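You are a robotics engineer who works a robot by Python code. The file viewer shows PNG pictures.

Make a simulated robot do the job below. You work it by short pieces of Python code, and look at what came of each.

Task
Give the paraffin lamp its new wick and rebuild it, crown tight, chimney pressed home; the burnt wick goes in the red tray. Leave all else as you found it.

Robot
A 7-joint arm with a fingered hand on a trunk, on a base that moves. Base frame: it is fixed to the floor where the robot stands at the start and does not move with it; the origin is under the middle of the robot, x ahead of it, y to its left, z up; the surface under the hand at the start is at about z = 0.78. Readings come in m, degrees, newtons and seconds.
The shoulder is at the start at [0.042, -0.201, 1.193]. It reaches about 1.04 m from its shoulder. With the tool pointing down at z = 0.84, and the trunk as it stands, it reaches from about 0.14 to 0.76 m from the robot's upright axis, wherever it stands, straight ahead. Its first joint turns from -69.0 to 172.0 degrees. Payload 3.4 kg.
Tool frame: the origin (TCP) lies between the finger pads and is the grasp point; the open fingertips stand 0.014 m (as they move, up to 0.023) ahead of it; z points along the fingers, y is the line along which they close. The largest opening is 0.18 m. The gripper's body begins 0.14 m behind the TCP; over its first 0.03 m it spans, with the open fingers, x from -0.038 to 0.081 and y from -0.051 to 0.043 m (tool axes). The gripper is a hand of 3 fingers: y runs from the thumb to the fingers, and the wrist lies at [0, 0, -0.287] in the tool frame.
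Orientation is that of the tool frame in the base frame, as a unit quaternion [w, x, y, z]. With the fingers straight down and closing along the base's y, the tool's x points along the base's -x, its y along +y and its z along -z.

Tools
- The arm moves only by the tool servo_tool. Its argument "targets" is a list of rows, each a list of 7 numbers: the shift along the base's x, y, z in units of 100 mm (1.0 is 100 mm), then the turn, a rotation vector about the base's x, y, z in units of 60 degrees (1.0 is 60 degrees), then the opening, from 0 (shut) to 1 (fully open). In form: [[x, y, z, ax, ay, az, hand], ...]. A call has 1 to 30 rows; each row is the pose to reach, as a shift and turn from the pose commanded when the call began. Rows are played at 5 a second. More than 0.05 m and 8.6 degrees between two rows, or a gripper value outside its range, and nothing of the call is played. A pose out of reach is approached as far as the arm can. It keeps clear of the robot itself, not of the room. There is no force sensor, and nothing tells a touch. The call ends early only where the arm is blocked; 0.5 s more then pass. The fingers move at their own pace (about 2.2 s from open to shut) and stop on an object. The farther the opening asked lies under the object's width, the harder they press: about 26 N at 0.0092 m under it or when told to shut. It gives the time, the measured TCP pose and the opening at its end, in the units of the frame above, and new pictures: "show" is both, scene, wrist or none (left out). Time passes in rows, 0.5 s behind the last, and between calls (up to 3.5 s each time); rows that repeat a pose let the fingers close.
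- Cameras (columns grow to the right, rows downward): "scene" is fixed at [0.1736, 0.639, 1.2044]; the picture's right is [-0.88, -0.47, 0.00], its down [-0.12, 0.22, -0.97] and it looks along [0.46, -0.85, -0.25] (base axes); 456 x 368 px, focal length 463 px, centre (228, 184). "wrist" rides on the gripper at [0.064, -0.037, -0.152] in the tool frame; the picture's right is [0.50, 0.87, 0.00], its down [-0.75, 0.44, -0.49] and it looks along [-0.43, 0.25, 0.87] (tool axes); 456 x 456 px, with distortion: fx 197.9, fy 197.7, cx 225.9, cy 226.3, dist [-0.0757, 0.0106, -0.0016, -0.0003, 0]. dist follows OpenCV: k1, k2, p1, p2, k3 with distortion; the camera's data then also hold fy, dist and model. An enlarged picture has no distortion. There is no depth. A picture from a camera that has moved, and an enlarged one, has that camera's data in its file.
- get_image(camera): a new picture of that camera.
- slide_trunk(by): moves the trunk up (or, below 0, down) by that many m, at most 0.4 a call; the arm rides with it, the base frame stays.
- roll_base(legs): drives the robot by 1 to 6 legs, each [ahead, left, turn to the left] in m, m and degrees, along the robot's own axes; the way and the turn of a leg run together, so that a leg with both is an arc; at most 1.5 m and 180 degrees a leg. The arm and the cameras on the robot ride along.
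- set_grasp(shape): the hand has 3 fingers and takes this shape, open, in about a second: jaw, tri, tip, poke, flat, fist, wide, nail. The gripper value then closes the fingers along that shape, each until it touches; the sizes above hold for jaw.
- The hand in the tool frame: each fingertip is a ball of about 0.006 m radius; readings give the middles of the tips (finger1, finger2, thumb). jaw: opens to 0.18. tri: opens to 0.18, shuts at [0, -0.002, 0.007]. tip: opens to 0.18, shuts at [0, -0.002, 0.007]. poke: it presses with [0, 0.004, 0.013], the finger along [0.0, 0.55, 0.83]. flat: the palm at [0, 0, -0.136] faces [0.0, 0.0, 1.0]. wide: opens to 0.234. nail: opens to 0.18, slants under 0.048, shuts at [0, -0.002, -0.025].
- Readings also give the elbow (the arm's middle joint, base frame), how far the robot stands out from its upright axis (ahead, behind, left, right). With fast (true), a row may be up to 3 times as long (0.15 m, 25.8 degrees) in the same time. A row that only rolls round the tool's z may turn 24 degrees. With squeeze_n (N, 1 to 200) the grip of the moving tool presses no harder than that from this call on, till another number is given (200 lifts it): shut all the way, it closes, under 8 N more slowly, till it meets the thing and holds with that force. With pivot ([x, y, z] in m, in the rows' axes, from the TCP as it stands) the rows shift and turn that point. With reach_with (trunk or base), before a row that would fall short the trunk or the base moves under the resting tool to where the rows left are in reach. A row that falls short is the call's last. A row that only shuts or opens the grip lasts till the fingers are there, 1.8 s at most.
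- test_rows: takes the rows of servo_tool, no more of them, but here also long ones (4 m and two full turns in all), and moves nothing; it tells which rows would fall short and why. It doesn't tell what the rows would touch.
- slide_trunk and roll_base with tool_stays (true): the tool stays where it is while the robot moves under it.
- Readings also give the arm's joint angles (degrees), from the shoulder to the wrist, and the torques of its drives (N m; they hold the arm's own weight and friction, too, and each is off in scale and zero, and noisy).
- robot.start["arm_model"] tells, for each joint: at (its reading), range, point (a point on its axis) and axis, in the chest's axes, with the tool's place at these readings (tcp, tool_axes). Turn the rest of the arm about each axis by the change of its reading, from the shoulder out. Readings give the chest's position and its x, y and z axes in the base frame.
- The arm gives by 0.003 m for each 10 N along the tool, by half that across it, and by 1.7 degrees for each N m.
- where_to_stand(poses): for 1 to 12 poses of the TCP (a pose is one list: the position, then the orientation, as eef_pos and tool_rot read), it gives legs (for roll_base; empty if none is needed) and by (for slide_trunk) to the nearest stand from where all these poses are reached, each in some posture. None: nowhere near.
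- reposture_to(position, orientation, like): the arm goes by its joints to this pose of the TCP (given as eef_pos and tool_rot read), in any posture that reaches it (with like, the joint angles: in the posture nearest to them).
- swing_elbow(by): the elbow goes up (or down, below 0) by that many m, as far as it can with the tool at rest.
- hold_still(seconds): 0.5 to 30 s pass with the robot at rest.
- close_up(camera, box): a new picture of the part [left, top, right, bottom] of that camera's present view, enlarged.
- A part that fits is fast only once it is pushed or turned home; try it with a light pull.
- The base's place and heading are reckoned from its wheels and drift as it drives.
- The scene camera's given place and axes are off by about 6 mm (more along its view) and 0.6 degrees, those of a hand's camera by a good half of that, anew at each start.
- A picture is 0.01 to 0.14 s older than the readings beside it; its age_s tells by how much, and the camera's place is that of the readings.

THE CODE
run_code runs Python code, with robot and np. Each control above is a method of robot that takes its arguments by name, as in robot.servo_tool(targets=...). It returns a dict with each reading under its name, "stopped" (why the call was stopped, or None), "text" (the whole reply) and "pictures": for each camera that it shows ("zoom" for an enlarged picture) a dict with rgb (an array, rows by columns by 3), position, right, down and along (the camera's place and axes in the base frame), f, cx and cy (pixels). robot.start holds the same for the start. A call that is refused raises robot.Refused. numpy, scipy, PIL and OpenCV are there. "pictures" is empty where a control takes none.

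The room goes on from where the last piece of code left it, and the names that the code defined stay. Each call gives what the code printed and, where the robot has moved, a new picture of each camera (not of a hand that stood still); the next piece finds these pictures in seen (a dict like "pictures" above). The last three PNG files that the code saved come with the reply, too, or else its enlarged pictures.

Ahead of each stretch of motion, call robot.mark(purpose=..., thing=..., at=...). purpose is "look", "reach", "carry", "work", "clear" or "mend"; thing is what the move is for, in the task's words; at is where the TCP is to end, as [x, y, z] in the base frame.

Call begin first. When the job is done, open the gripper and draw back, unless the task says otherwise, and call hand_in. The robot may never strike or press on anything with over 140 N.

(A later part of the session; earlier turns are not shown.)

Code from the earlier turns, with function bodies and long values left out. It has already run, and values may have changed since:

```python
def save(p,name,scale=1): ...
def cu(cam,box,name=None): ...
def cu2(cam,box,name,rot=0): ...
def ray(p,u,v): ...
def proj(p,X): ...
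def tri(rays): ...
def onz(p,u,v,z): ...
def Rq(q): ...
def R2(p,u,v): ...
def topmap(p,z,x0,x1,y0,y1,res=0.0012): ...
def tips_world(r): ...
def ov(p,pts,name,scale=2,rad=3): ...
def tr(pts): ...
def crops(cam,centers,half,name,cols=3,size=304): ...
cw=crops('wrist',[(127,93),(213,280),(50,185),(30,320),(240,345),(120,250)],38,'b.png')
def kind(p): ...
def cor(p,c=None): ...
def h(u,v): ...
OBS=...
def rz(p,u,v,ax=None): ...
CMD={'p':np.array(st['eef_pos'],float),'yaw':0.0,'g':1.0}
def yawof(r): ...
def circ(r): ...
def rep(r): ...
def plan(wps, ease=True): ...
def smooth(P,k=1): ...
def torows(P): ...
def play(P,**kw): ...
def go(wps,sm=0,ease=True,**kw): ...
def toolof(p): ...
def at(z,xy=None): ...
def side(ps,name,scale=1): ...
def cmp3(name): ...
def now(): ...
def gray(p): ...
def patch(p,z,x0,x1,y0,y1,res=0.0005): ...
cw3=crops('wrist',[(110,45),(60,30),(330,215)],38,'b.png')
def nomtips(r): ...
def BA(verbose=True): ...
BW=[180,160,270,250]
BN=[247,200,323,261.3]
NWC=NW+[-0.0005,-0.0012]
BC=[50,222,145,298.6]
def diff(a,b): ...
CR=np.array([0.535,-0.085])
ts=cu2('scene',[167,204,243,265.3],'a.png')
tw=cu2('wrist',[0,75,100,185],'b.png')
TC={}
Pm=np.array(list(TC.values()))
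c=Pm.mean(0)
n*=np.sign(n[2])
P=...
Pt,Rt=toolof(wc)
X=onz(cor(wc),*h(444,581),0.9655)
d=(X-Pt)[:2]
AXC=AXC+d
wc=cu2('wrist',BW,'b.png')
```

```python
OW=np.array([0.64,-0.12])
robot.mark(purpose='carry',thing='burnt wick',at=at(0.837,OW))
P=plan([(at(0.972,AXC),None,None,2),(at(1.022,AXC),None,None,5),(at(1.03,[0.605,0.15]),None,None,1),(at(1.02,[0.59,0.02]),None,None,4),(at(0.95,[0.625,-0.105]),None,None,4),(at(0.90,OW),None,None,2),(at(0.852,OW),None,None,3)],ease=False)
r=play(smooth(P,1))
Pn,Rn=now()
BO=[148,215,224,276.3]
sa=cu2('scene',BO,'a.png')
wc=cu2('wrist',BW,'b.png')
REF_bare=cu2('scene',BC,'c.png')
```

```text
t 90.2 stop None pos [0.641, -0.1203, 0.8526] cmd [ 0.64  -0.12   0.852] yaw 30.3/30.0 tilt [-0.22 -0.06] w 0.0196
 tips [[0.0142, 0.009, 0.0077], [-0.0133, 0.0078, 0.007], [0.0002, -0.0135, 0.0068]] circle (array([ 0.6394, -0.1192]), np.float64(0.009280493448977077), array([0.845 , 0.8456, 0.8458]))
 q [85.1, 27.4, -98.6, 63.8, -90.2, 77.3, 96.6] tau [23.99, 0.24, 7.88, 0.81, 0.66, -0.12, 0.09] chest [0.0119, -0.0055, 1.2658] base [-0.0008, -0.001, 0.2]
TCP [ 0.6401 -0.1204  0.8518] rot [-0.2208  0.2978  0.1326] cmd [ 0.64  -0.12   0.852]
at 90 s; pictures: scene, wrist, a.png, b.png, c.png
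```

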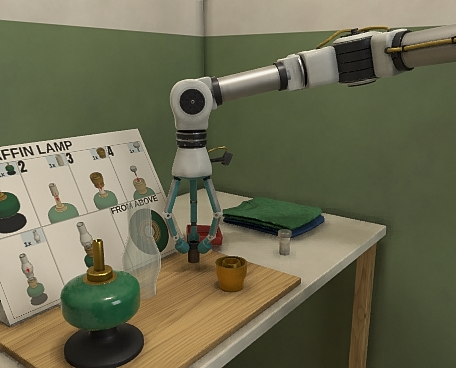

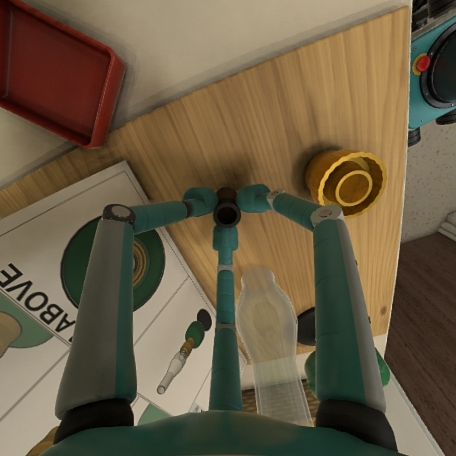

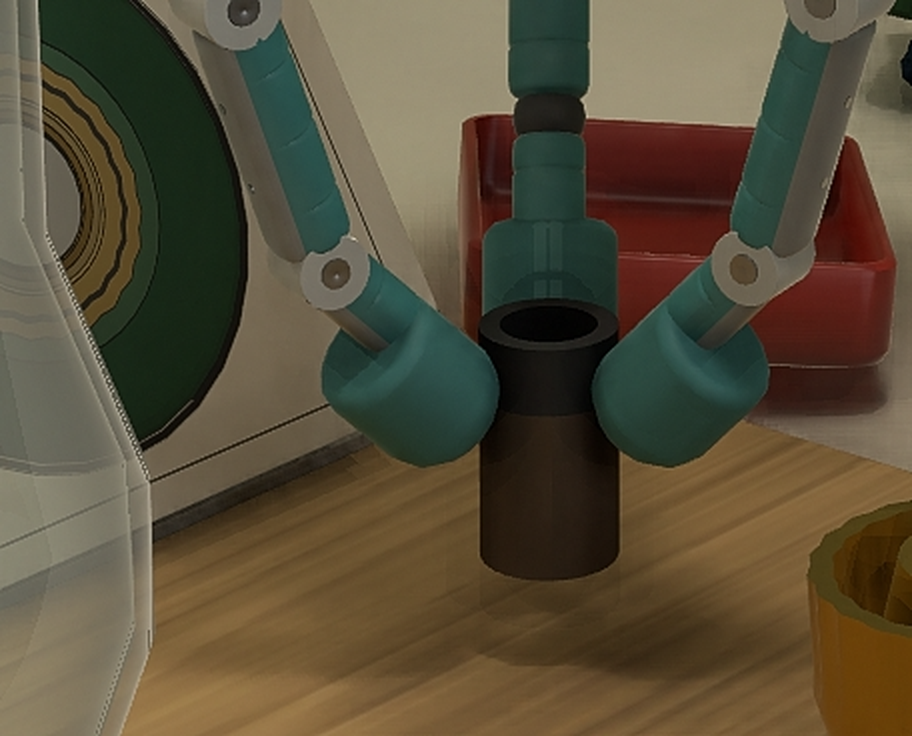

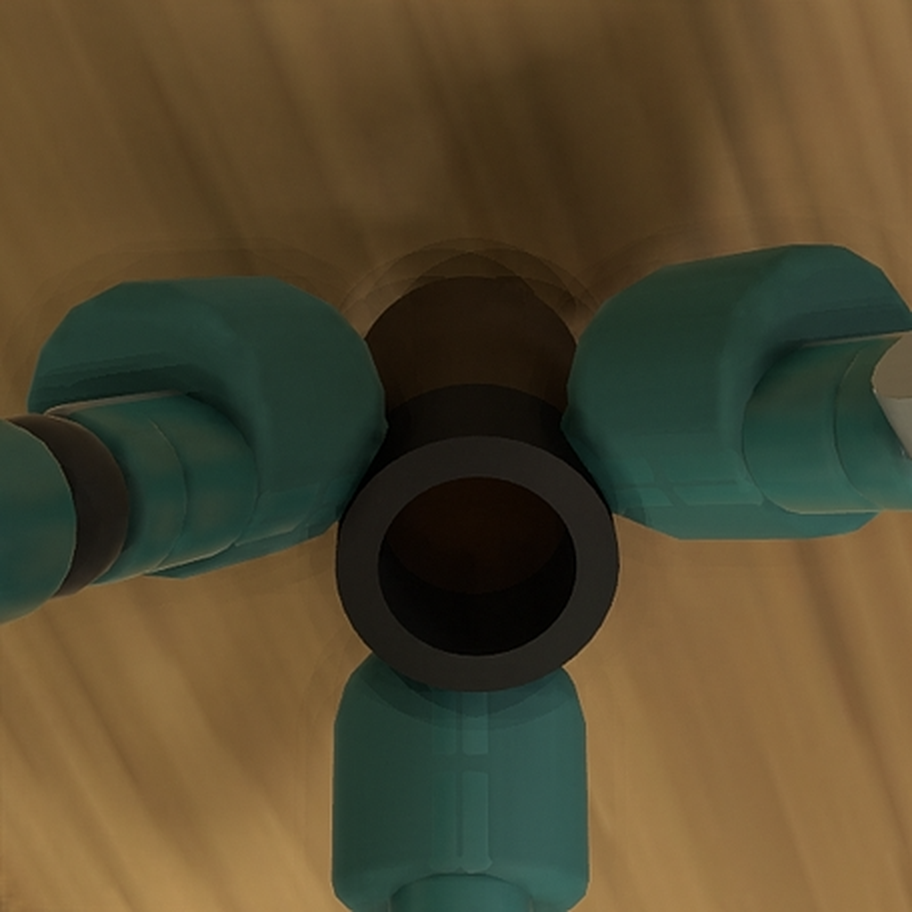

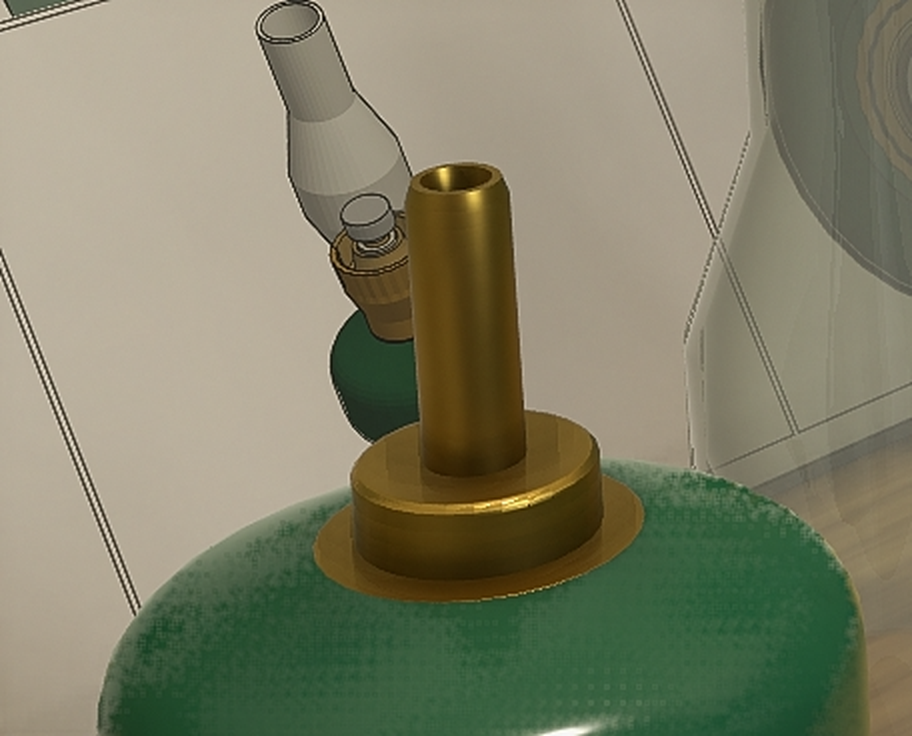

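```python
Xo,e=tri([R2(cor(wc),478,566),R2(cor(sa),549,323)]); print('top',Xo,e)
print([rz(sa,*h(*q),ax=Xo[:2]) for q in [(481,555),(619,554)]])
zb=np.mean([rz(sa,*h(*q),ax=Xo[:2])[1] for q in [(481,555),(619,554)]]); dz=zb-0.797; print(dz)
r=play(smooth(plan([(at(0.852-dz+0.004,OW),None,None,2),(at(0.852-dz-0.0007,OW),None,None,2)],ease=False)))
s0=cu('scene',BO)
r=go([(None,None,0.25,1)])
Pn,Rn=now()
sa=cu('scene',BO); side([s0,sa],'a.png',1.5)
wc=cu2('wrist',BW,'b.png')
```

```text
top [ 0.6389 -0.1199  0.856 ] [0.0005305780927128043, 0.000530578092712706]
[(-0.0127, 0.8142), (0.011, 0.8137)]
0.01694999999999991
t 91.4 stop None pos [0.6402, -0.1199, 0.8352] cmd [ 0.64   -0.12    0.8344] yaw 30.3/30.0 tilt [-0.25  0.05] w 0.02
 tips [[0.0142, 0.009, 0.0077], [-0.0133, 0.0078, 0.007], [0.0002, -0.0135, 0.0068]] circle (array([ 0.6386, -0.1187]), np.float64(0.009280711016096224), array([0.8276, 0.8282, 0.8284]))
 q [83.7, 27.0, -98.9, 62.9, -90.8, 76.0, 96.3] tau [23.9, 0.59, 7.67, 0.8, 0.59, -0.1, 0.08] chest [0.0119, -0.0055, 1.2658] base [-0.0008, -0.001, 0.2]
t 92.7 stop None pos [0.6401, -0.1201, 0.8351] cmd [ 0.64   -0.12    0.8344] yaw 30.3/30.0 tilt [-0.22 -0.06] w 0.0454
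 tips [[0.0258, 0.0142, 0.0063], [-0.0251, 0.0143, 0.0072], [0.0003, -0.0293, 0.0071]] circle (array([ 0.6398, -0.1203]), np.float64(0.02321009489361158), array([0.8289, 0.8278, 0.828 ]))
 q [83.7, 27.1, -98.9, 62.9, -90.8, 75.9, 96.3] tau [24.16, -0.48, 7.98, 0.61, 0.75, -0.05, 0.03] chest [0.0119, -0.0055, 1.2658] base [-0.0008, -0.001, 0.2]
TCP [ 0.6398 -0.1206  0.8343] rot [-0.0986  0.2136  0.1192] cmd [ 0.64   -0.12    0.8344]
at 93 s; pictures: scene, wrist, a.png, b.png
```

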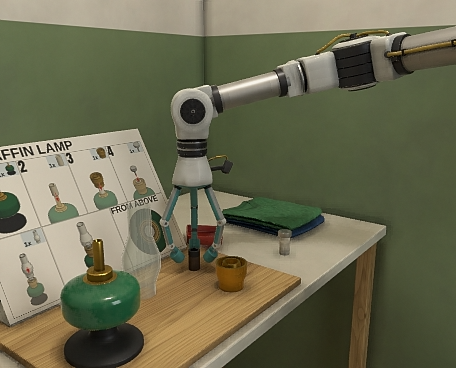

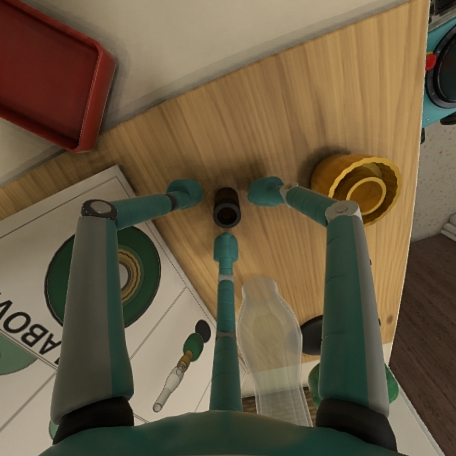

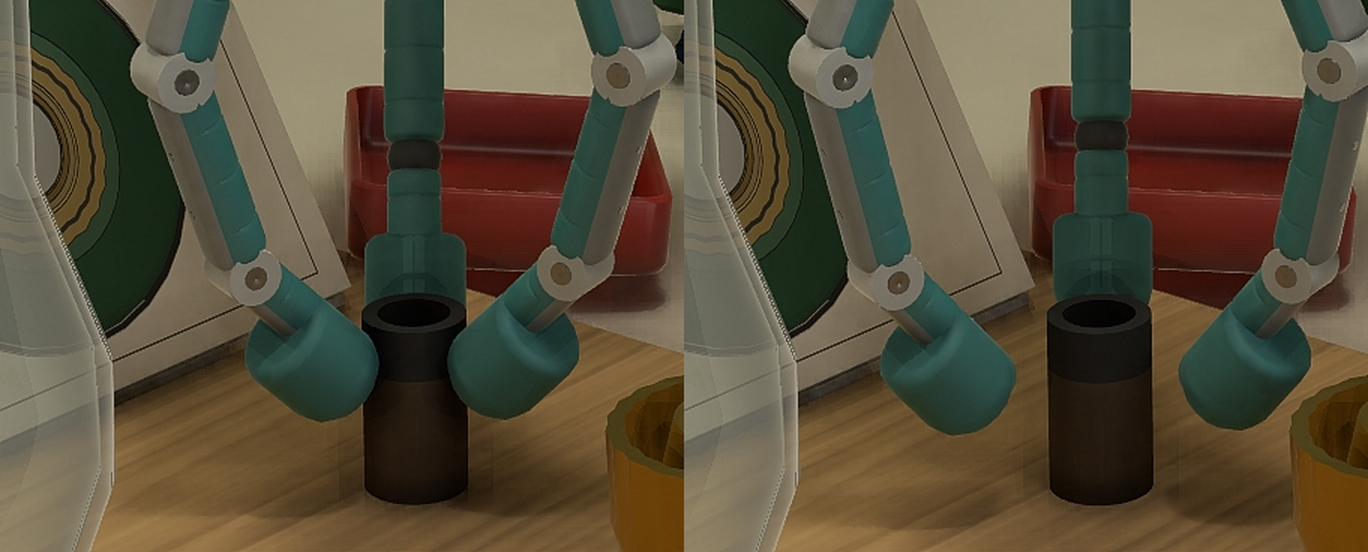

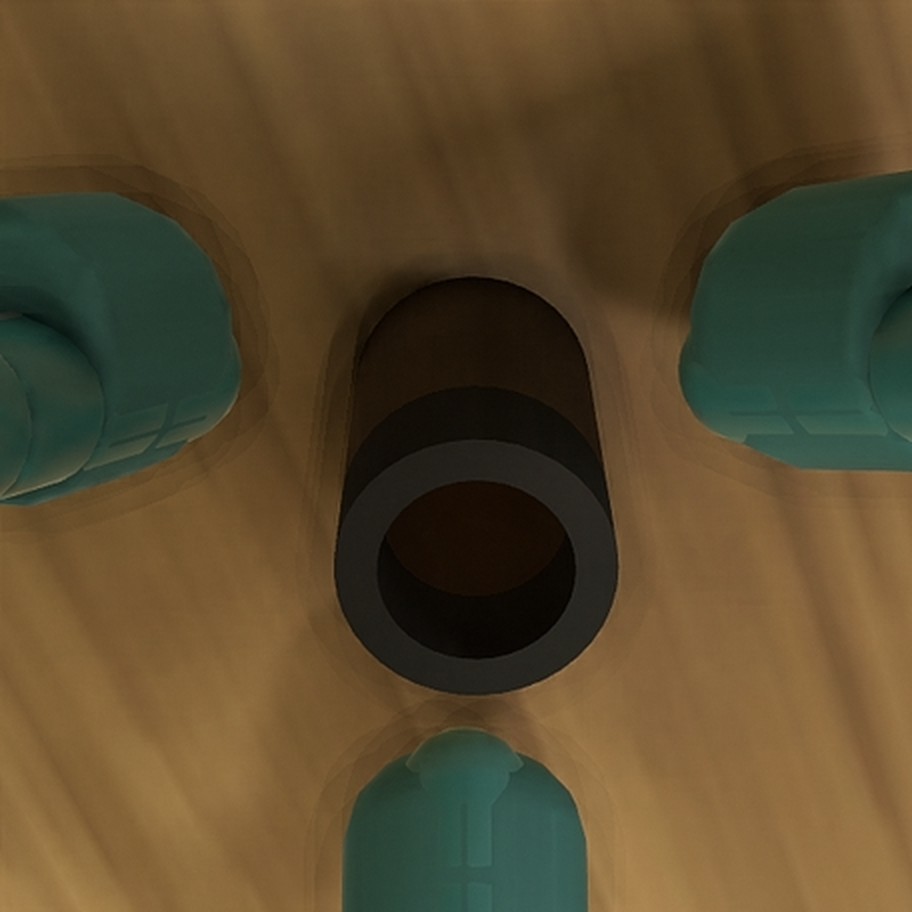

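```python
OW_w=wc
Pt,Rt=toolof(wc); X=onz(cor(wc),*h(477,569),0.839); OWC=OW+(X-Pt)[:2]; print(X,OWC)
robot.mark(purpose='clear',thing='burnt wick',at=at(0.87,OW))
r=go([(at(0.868,OW),None,None,2)],ease=False)
NWS=NWC+[0.0007,-0.0004]
robot.mark(purpose='reach',thing='flame spreader',at=at(0.8352,NWS))
P=plan([(at(0.89,OW+0.15*(NWS-OW)),None,0.27,1),(at(0.885,OW+0.95*(NWS-OW)),None,None,5),(at(0.868,NWS),None,None,1),(at(0.8352,NWS),None,None,3)],ease=False)
r=play(smooth(P,1))
Pn,Rn=now()
sa=cu2('scene',BN,'a.png')
wc=cu2('wrist',BW,'b.png')
```

```text
[ 0.6383 -0.1204  0.839 ] [ 0.6384 -0.1199]
t 93.6 stop None pos [0.6396, -0.119, 0.8693] cmd [ 0.64  -0.12   0.868] yaw 30.3/30.0 tilt [-0.11 -0.03] w 0.0454
 tips [[0.0258, 0.0142, 0.0063], [-0.0251, 0.0143, 0.0072], [0.0003, -0.0293, 0.0071]] circle (array([ 0.6394, -0.1192]), np.float64(0.023210751773051576), array([0.8631, 0.8621, 0.8622]))
 q [86.3, 28.1, -98.1, 65.2, -90.0, 78.7, 97.2] tau [24.5, -0.85, 8.38, -0.11, 0.83, -0.02, -0.04] chest [0.0118, -0.0055, 1.2658] base [-0.0008, -0.001, 0.2]
t 96.1 stop None pos [0.5149, -0.3176, 0.8352] cmd [ 0.5153 -0.3183  0.8352] yaw 30.3/30.0 tilt [-0.22 -0.06] w 0.0493
 tips [[0.0266, 0.0141, 0.0068], [-0.027, 0.0155, 0.0069], [0.0001, -0.0312, 0.0072]] circle (array([ 0.5156, -0.3176]), np.float64(0.0248162515983414), array([0.8285, 0.8282, 0.828 ]))
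 q [83.2, 60.2, -99.9, 90.9, -94.8, 73.4, 91.6] tau [16.98, 1.48, 8.73, 1.16, 0.65, -0.15, 0.07] chest [0.0101, -0.0062, 1.2695] base [-0.0008, -0.001, 0.2]
TCP [ 0.515  -0.3187  0.8345] rot [-0.1338  0.3269  0.0757] cmd [ 0.5153 -0.3183  0.8352]
at 96 s; pictures: scene, wrist, a.png, b.png
```

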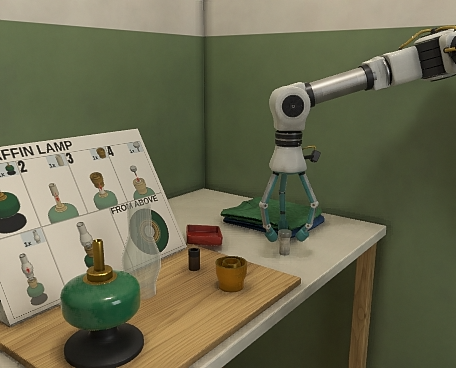

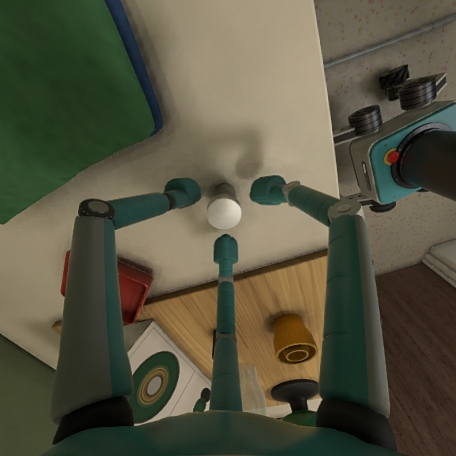

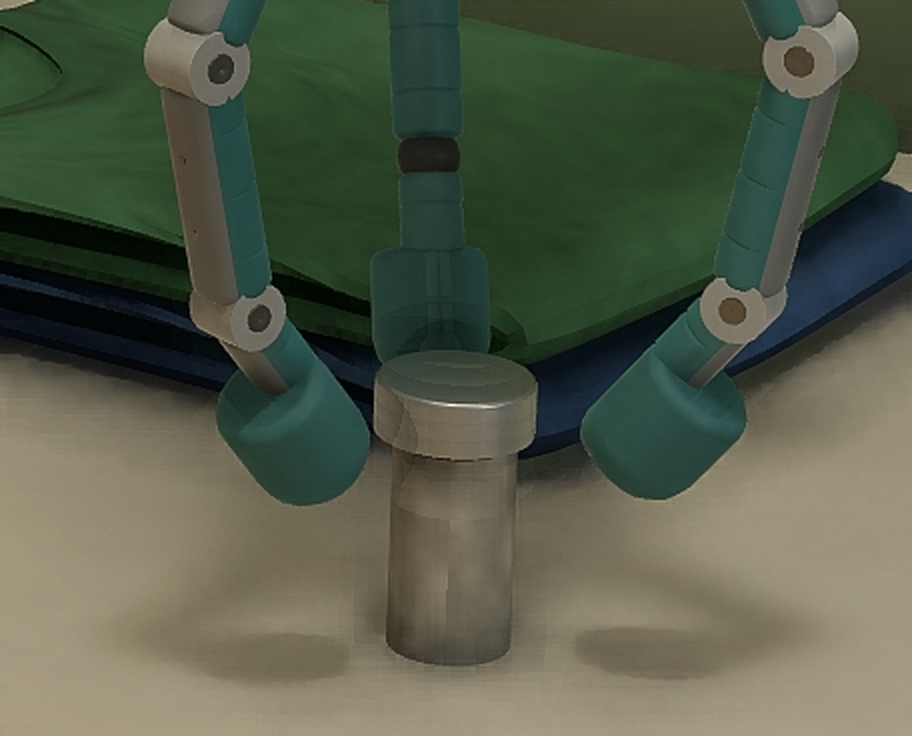

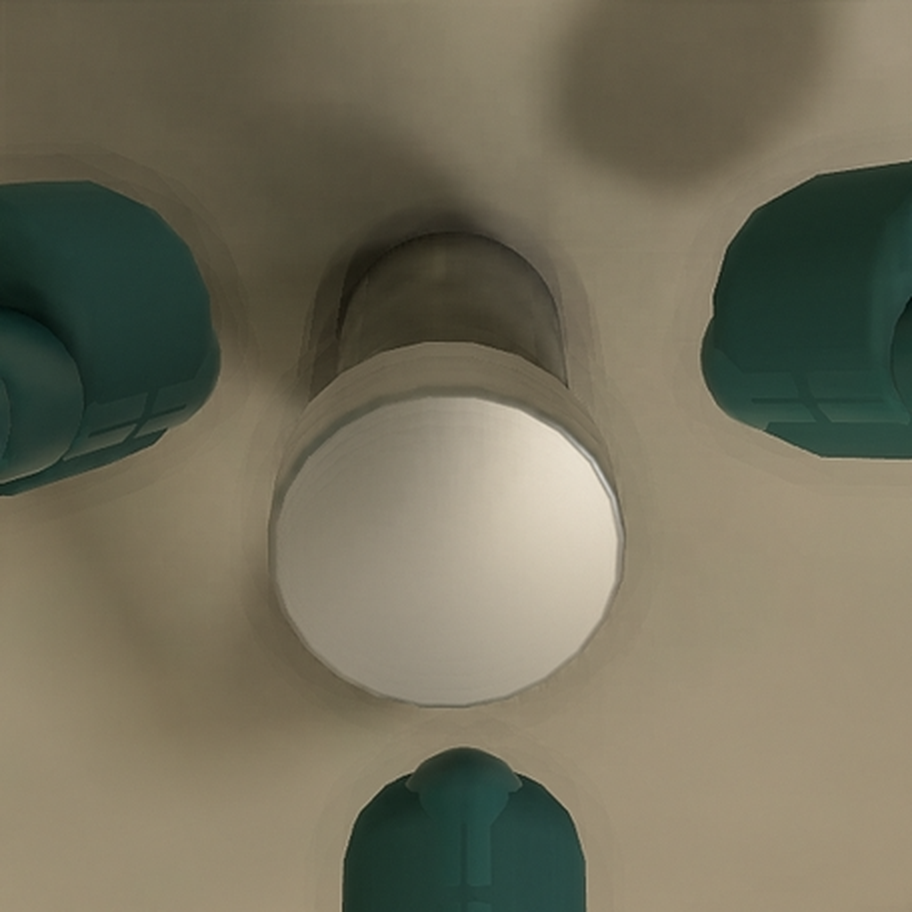

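```python
NWS=NWS+[0.0006,-0.0004]
r=go([(at(0.8352,NWS),None,0.22,1),(None,None,0.0,1)],squeeze_n=10)
s0=cu('scene',BN); w0=cu('wrist',BW)
robot.mark(purpose='carry',thing='flame spreader',at=at(0.851,OWC))
r=play(smooth(plan([(at(0.845,NWS),None,None,2),(at(0.882,NWS),None,None,3)],ease=False)))
Pn,Rn=now()
sa=cu('scene',BN); wc=cu('wrist',BW)
side([s0,sa],'a.png',1.5); side([w0,wc],'b.png',1.5)
```

```text
t 98.4 stop None pos [0.5162, -0.3187, 0.8361] cmd [ 0.5159 -0.3187  0.8352] yaw 30.3/30.0 tilt [-0.22 -0.06] w 0.027
 tips [[0.0171, 0.0099, 0.0073], [-0.016, 0.0103, 0.0073], [0.0001, -0.0187, 0.0065]] circle (array([ 0.5156, -0.3185]), np.float64(0.013157375382046583), array([0.8289, 0.8287, 0.8296]))
 q [83.1, 60.2, -99.8, 90.7, -94.8, 73.3, 91.4] tau [17.76, 0.84, 8.59, 0.75, 0.83, 0.03, -0.02] chest [0.0101, -0.0061, 1.2695] base [-0.0008, -0.001, 0.2]
t 99.9 stop None pos [0.5176, -0.3188, 0.8838] cmd [ 0.5159 -0.3187  0.882 ] yaw 30.3/30.0 tilt [-0.22 -0.06] w 0.0274
 tips [[0.0171, 0.0099, 0.0073], [-0.016, 0.0103, 0.0073], [0.0001, -0.018, 0.0052]] circle (array([ 0.5167, -0.3182]), np.float64(0.012926319116657781), array([0.8766, 0.8764, 0.8786]))
 q [88.0, 61.5, -99.5, 93.0, -92.6, 77.8, 91.7] tau [17.54, 0.3, 9.08, 0.66, 0.89, 0.0, -0.05] chest [0.01, -0.0061, 1.2698] base [-0.0008, -0.001, 0.2]
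TCP [ 0.5176 -0.32    0.8834] rot [-0.0572  0.1487  0.0669] cmd [ 0.5159 -0.3187  0.882 ]
at 100 s; pictures: scene, wrist, a.png, b.png
```

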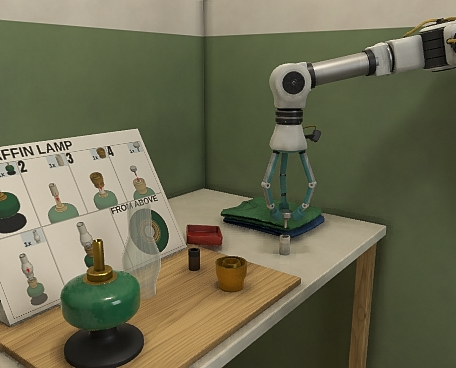

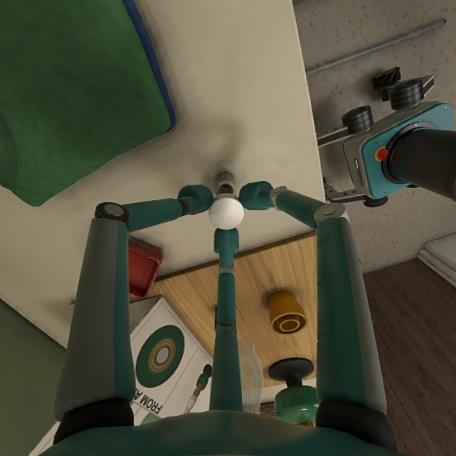

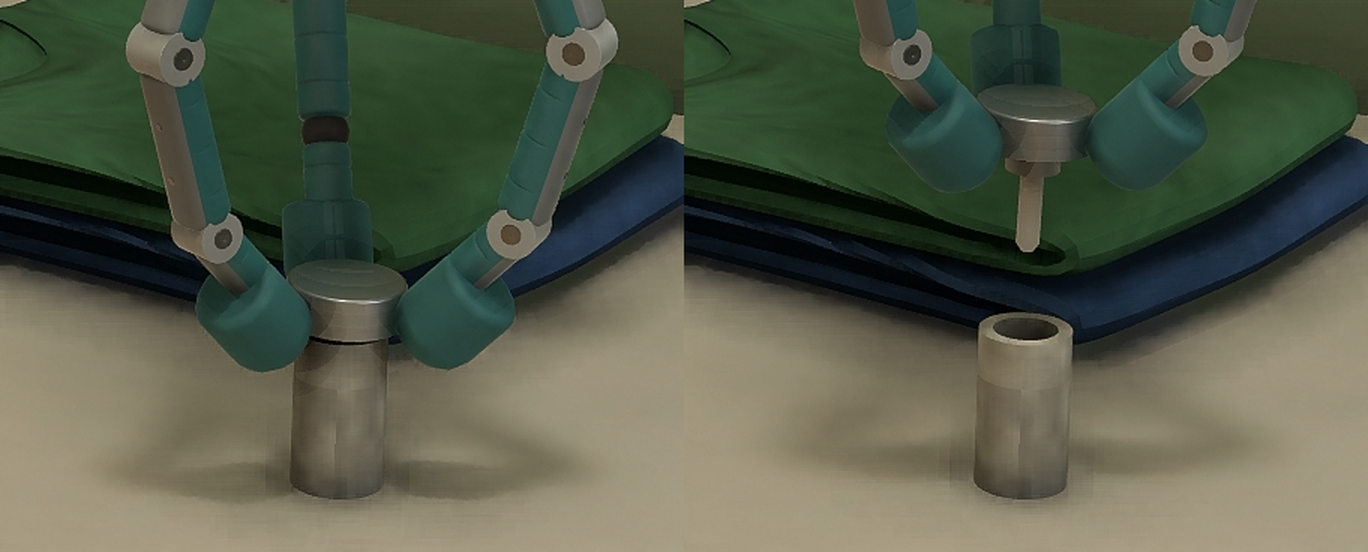

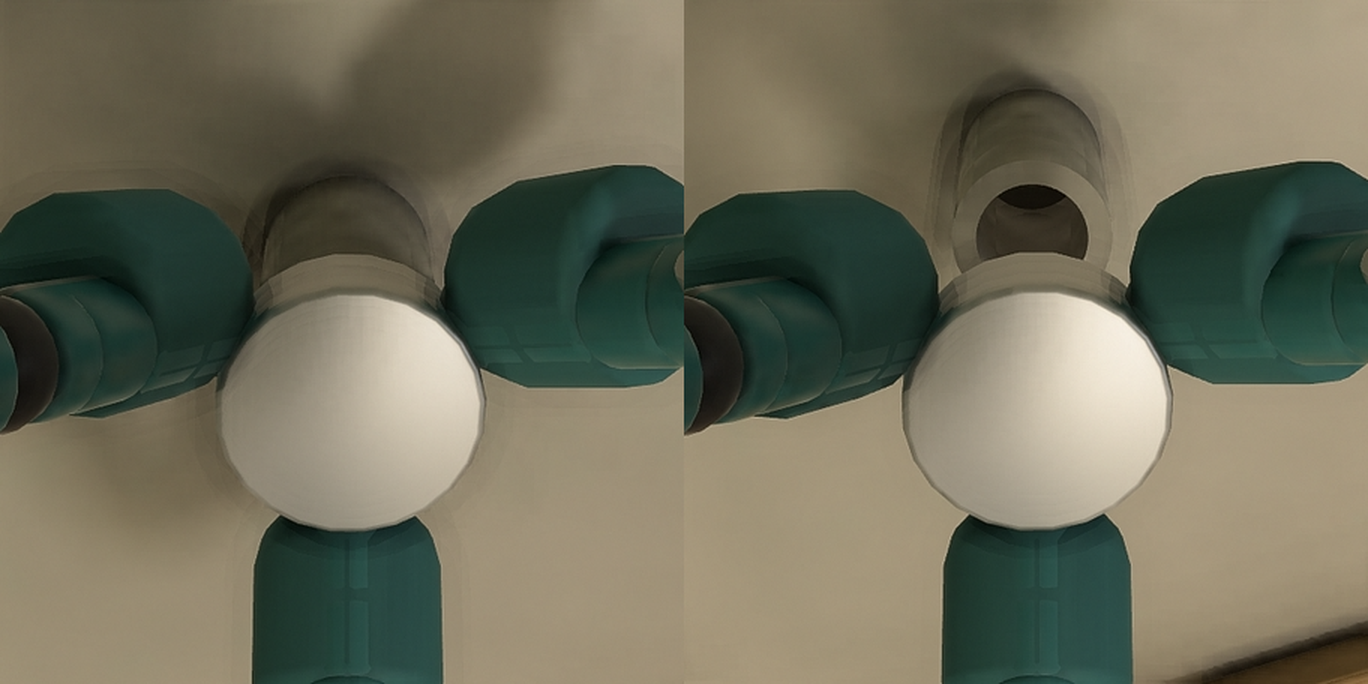

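```python
X=onz(cor(wc),(1032-684)/1.5,239/1.5,0.8235); print('new wick',X,tri([ray(cor(wc),(1032-684)/1.5,239/1.5),ray(cor(sa),(1025-684)/1.5,329/1.5)]))
P=plan([(at(0.905,NWS+0.12*(OWC-NWS)),None,None,2),(at(0.915,NWS+0.95*(OWC-NWS)),None,None,6),(at(0.903,OWC),None,None,2)],ease=False)
r=play(smooth(P,1))
Pn,Rn=now()
BO2=[152,208,238,277.4]
sa=cu2('scene',BO2,'a.png')
wc=cu2('wrist',BW,'b.png')
```

```text
new wick [ 0.5169 -0.3196  0.8235] (array([ 0.5166, -0.3197,  0.8236]), [0.00037324983801142363, 0.000373249838011218])
t 102.3 stop None pos [0.639, -0.1201, 0.9042] cmd [ 0.6384 -0.1199  0.903 ] yaw 30.1/30.0 tilt [-0.06  0.22] w 0.0274
 tips [[0.0171, 0.0099, 0.0073], [-0.016, 0.0103, 0.0073], [0.0001, -0.0191, 0.0065]] circle (array([ 0.6385, -0.1201]), np.float64(0.013292965805229174), array([0.8969, 0.897 , 0.8976]))
 q [88.9, 29.0, -97.2, 66.7, -88.8, 81.4, 97.6] tau [23.88, -1.14, 8.21, 0.74, 0.7, -0.17, 0.06] chest [0.0113, -0.0048, 1.265] base [-0.0008, -0.001, 0.2]
TCP [ 0.6402 -0.1224  0.9021] rot [0.0952 0.0473 0.0226] cmd [ 0.6384 -0.1199  0.903 ]
at 102 s; pictures: scene, wrist, a.png, b.png
```

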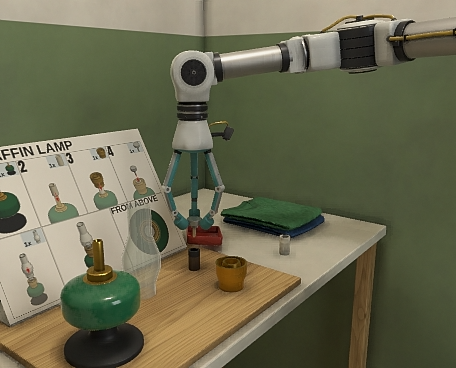

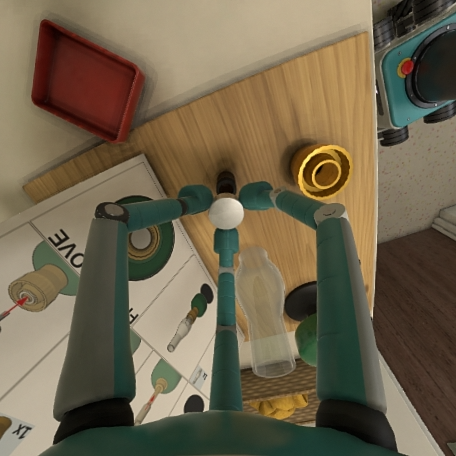

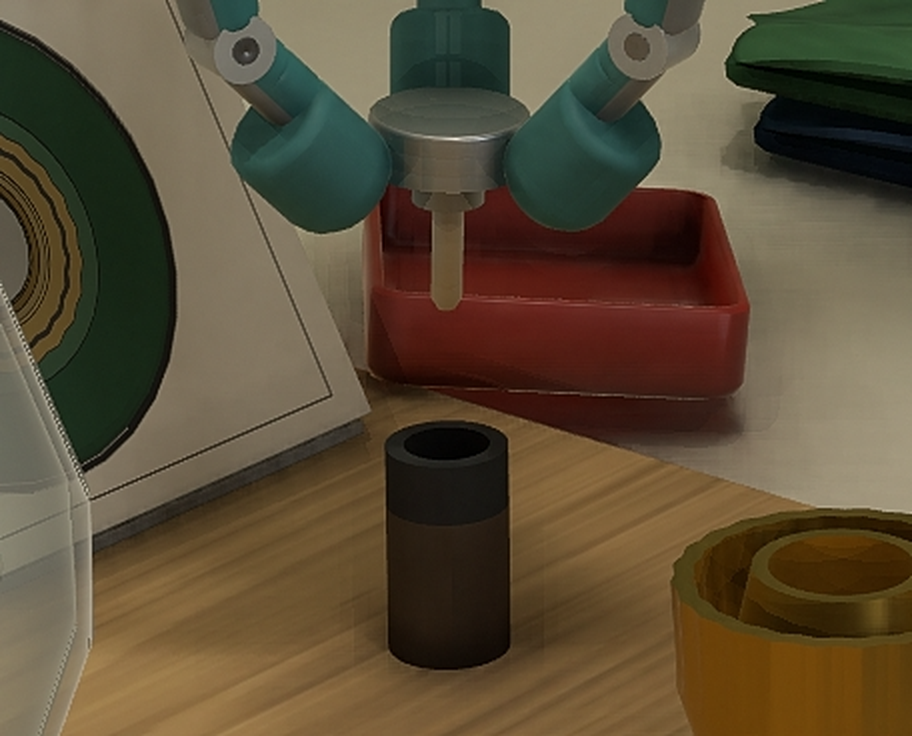

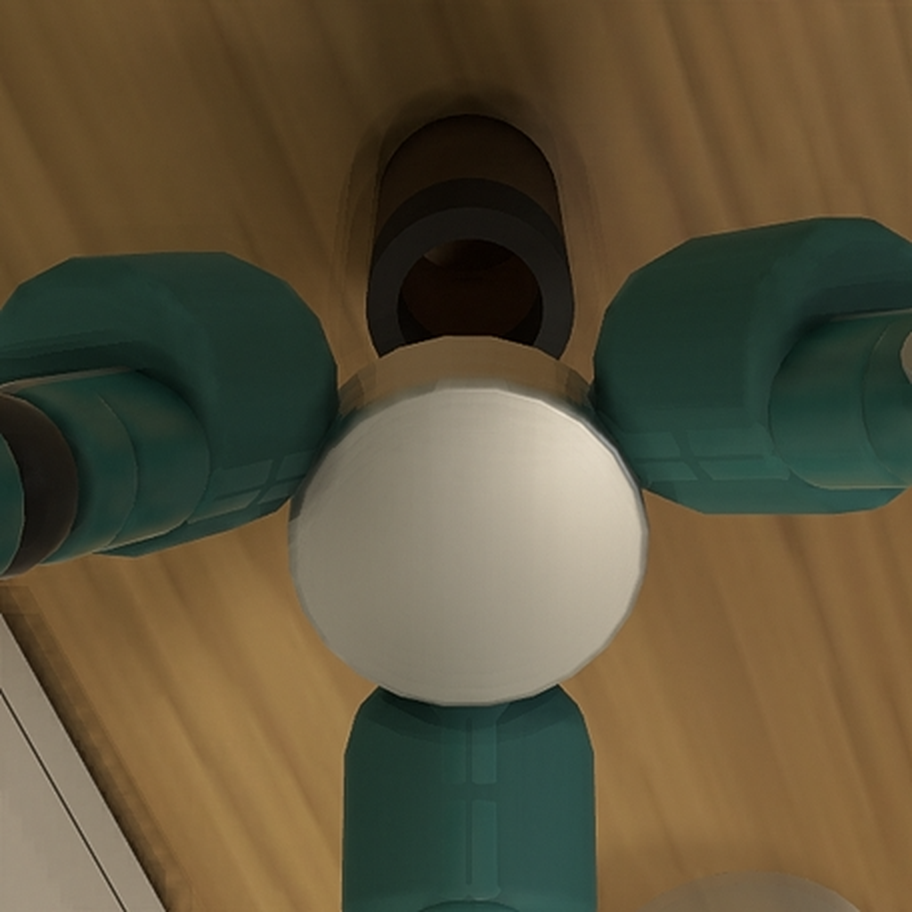

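```python
Xh,e=tri([R2(cor(wc),469,549),R2(cor(sa),449,111)]); print('head',Xh,e)
Xw,e=tri([R2(cor(wc),470,310),R2(cor(sa),447,443)]); print('wick',Xw,e)
print([rz(sa,*h(*q),ax=Xw[:2]) for q in [(446.5,310),(448,195),(449,111),(447,443)]])
d=(Xw-Xh)[:2]; print(d)
assert np.linalg.norm(d)<0.004
OWS=OWC+d
dz=(Xh[2]-0.011)-Xw[2]; zs=0.903-dz; print(zs)
r=play(smooth(plan([(at(0.885,OWS),None,None,2),(at(zs+0.009,OWS),None,None,3)],ease=False)))
sa=cu2('scene',BO2,'a.png')
wc=cu2('wrist',BW,'b.png')
```

```text
head [ 0.639  -0.1234  0.9054] [0.00043998806736589714, 0.0004399880673655151]
wick [ 0.6394 -0.1212  0.8385] [0.00020346503671752255, 0.00020346503671750957]
[(0.0001, 0.8659), (0.0007, 0.8892), (0.0011, 0.9061), (-0.0002, 0.8385)]
[0.0004 0.0021]
0.8470977596257024
t 103.9 stop None pos [0.6395, -0.118, 0.8571] cmd [ 0.6388 -0.1177  0.8561] yaw 30.3/30.0 tilt [0.08 0.14] w 0.0274
 tips [[0.0171, 0.0099, 0.0073], [-0.016, 0.0103, 0.0073], [0.0001, -0.0191, 0.0065]] circle (array([ 0.639, -0.118]), np.float64(0.013292334342274182), array([0.8498, 0.8499, 0.8506]))
 q [85.1, 27.8, -98.0, 64.8, -90.6, 77.6, 97.3] tau [23.96, 0.03, 8.01, 0.92, 0.72, -0.12, 0.1] chest [0.0112, -0.0048, 1.265] base [-0.0008, -0.001, 0.2]
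at 104 s; pictures: scene, wrist, a.png, b.png
```

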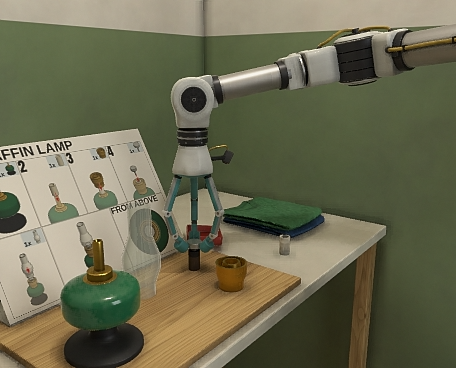

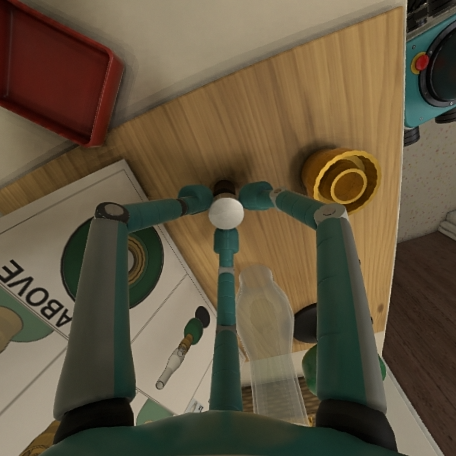

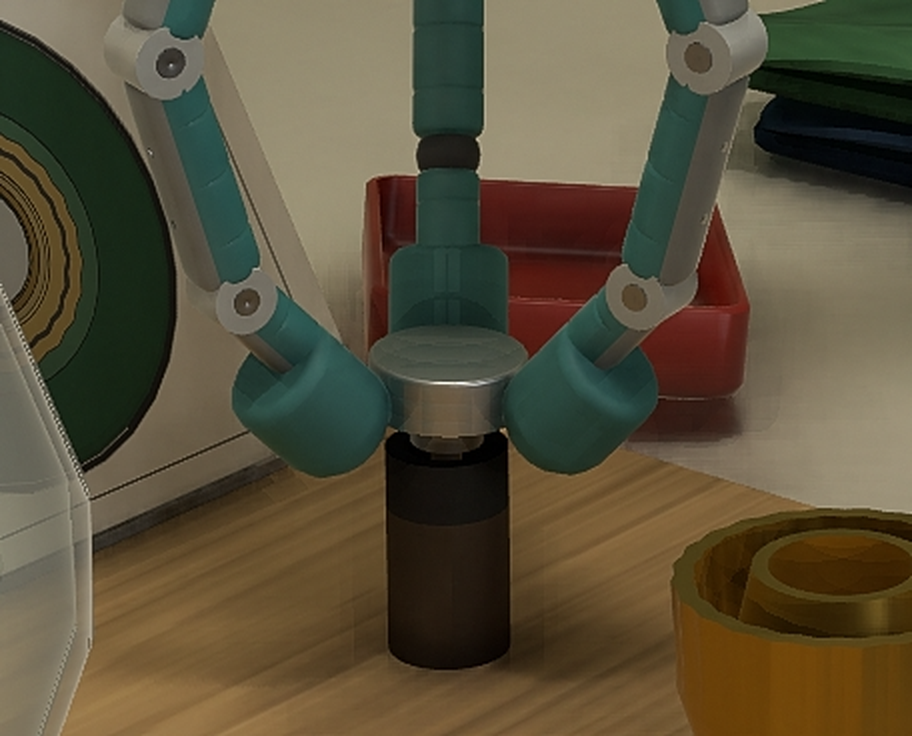

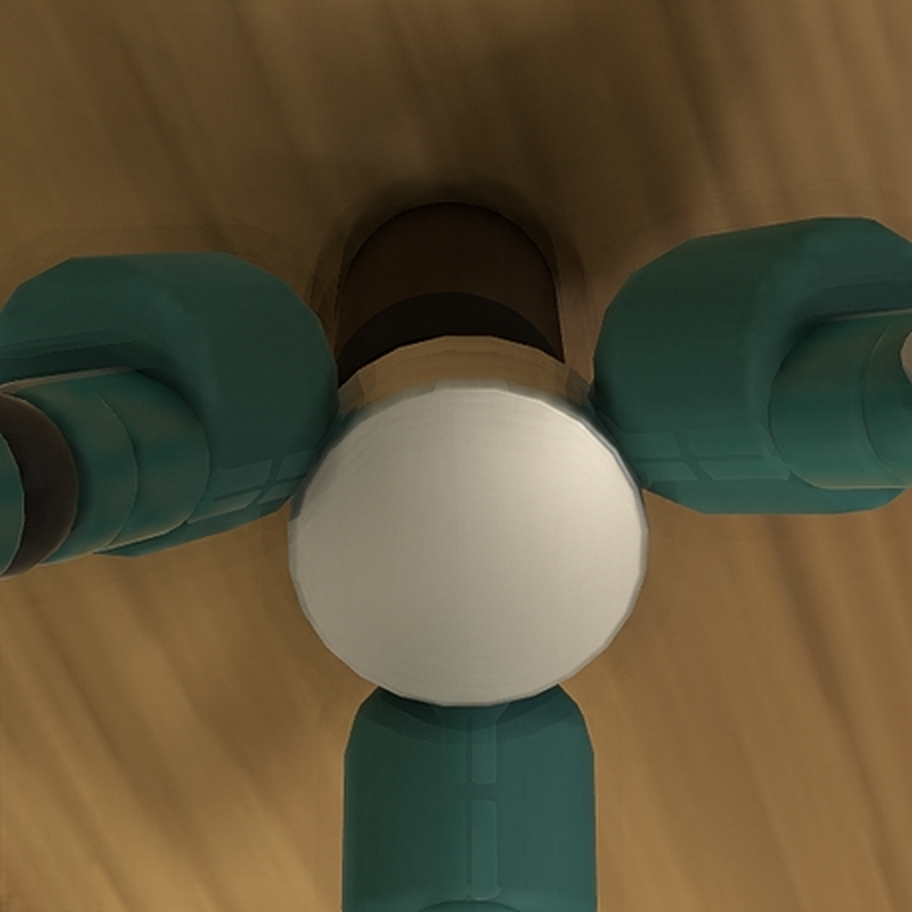

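```python
OWS=OWS+[0.0007,-0.0011]
r=go([(at(zs+0.0075,OWS),None,None,1),(at(zs+0.0002,OWS),None,None,3)],ease=False)
s0=cu('scene',BO2); w0=cu('wrist',BW)
side([s0],'a.png',2); side([w0],'b.png',2)
```

```text
t 104.9 stop None pos [0.6404, -0.1195, 0.8494] cmd [ 0.6395 -0.1188  0.8473] yaw 30.3/30.0 tilt [0.08 0.14] w 0.0275
 tips [[0.0171, 0.0099, 0.0073], [-0.016, 0.0103, 0.0073], [0.0001, -0.0191, 0.0065]] circle (array([ 0.6399, -0.1195]), np.float64(0.013292334342275261), array([0.8421, 0.8422, 0.8429]))
 q [84.5, 27.6, -98.1, 64.1, -90.8, 77.1, 96.8] tau [22.81, -0.85, 7.8, 0.34, 0.6, -0.19, -0.01] chest [0.0111, -0.0047, 1.2651] base [-0.0008, -0.001, 0.2]
at 105 s; pictures: scene, wrist, a.png, b.png
```

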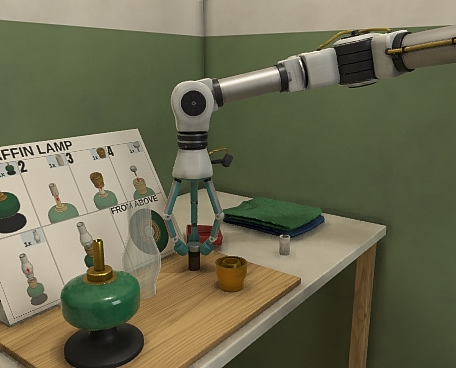

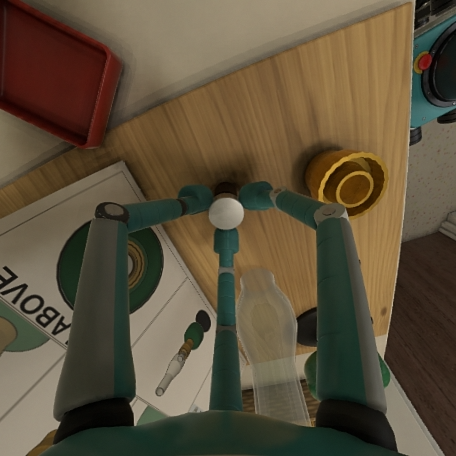

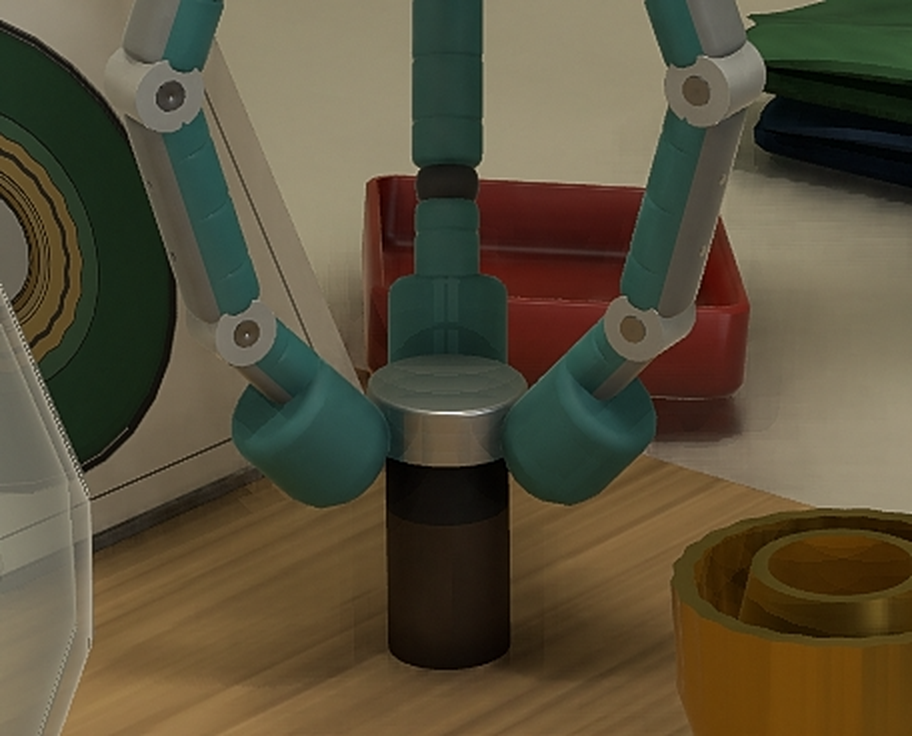

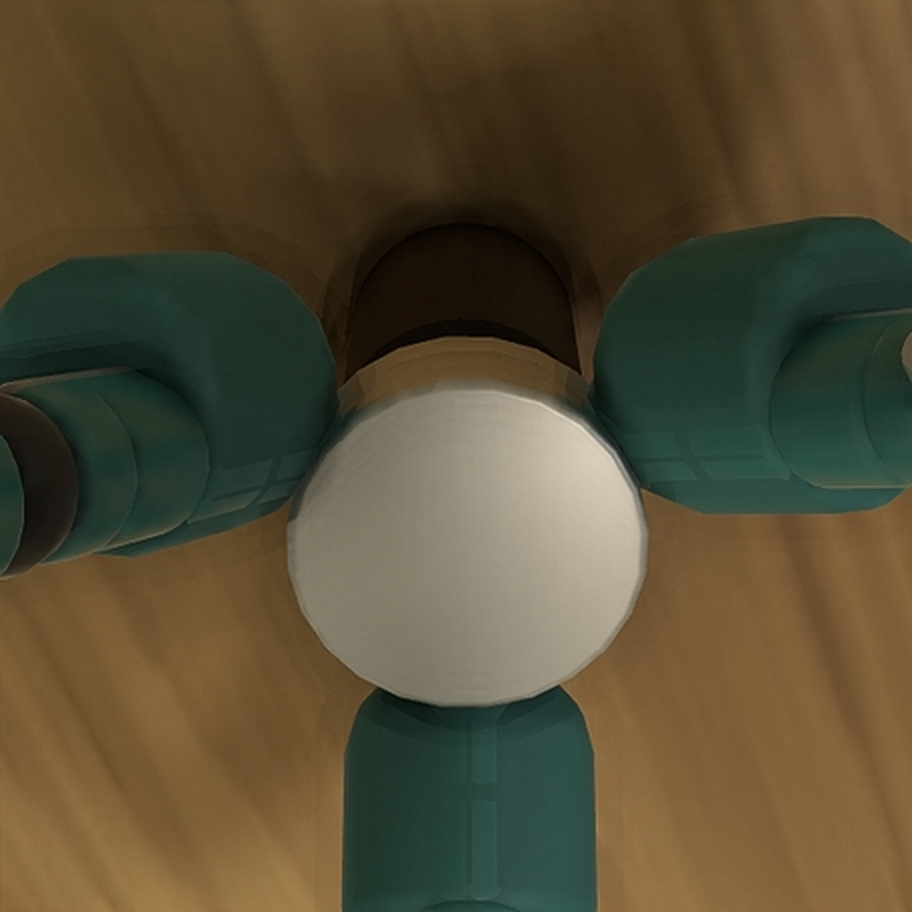

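```python
robot.mark(purpose='clear',thing='flame spreader',at=at(0.885,OWS))
r=go([(None,None,0.27,1)])
SP_OW_w=cu('wrist',BW); SP_OW_s=cu('scene',BO2); SP_OW_cmd=CMD['p'].copy()
r=go([(at(0.882,OWS),None,None,2)],ease=False)
NWG=np.array([0.5163,-0.3193])
robot.mark(purpose='reach',thing='new wick',at=at(0.8205,NWG))
P=plan([(at(0.892,OWS+0.15*(NWG-OWS)),None,0.26,1),(at(0.875,OWS+0.95*(NWG-OWS)),None,0.24,5),(at(0.857,NWG),None,None,1),(at(0.8205,NWG),None,None,4)],ease=False)
r=play(smooth(P,1))
Pn,Rn=now()
BN2=[247,207,323,268.3]
sa=cu2('scene',BN2,'a.png')
wc=cu2('wrist',BW,'b.png')
side([SP_OW_s,cu('scene',BO2)],'c.png',1.5)
```

```text
t 106.1 stop None pos [0.6393, -0.118, 0.8467] cmd [ 0.6395 -0.1188  0.8473] yaw 30.3/30.0 tilt [0.08 0.14] w 0.0487
 tips [[0.0264, 0.0156, 0.0068], [-0.026, 0.015, 0.0067], [-0.0003, -0.0293, 0.0071]] circle (array([ 0.6386, -0.1176]), np.float64(0.023998983191477703), array([0.8399, 0.8401, 0.8396]))
 q [84.5, 27.6, -98.1, 64.1, -90.8, 77.0, 96.8] tau [24.54, 0.25, 8.2, 0.89, 0.73, -0.06, 0.04] chest [0.0112, -0.0047, 1.265] base [-0.0008, -0.001, 0.2]
t 107.0 stop None pos [0.6409, -0.1176, 0.8834] cmd [ 0.6395 -0.1188  0.882 ] yaw 30.3/30.0 tilt [0.08 0.14] w 0.0492
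 tips [[0.0264, 0.0156, 0.0068], [-0.026, 0.015, 0.0067], [-0.0003, -0.0293, 0.0071]] circle (array([ 0.6402, -0.1172]), np.float64(0.023998983191478918), array([0.8766, 0.8768, 0.8763]))
 q [87.1, 28.3, -97.2, 65.7, -89.9, 79.8, 97.5] tau [24.44, -0.64, 8.47, 0.11, 0.84, 0.01, -0.05] chest [0.0112, -0.0047, 1.265] base [-0.0008, -0.001, 0.2]
t 109.8 stop None pos [0.5162, -0.3198, 0.821] cmd [ 0.5163 -0.3193  0.8205] yaw 30.3/30.0 tilt [-0.03  0.11] w 0.044
 tips [[0.0236, 0.0151, 0.007], [-0.0233, 0.0141, 0.0087], [-0.0003, -0.0277, 0.0067]] circle (array([ 0.5158, -0.3201]), np.float64(0.021658722542767725), array([0.814 , 0.8123, 0.8142]))
 q [82.3, 59.6, -101.2, 89.5, -94.8, 71.0, 91.0] tau [16.65, 0.96, 8.44, 1.01, 0.59, -0.15, 0.04] chest [0.0106, -0.007, 1.271] base [-0.0008, -0.001, 0.2]
TCP [ 0.516  -0.3205  0.8213] rot [0.112  0.1247 0.0706] cmd [ 0.5163 -0.3193  0.8205]
at 110 s; pictures: scene, wrist, a.png, b.png, c.png
```

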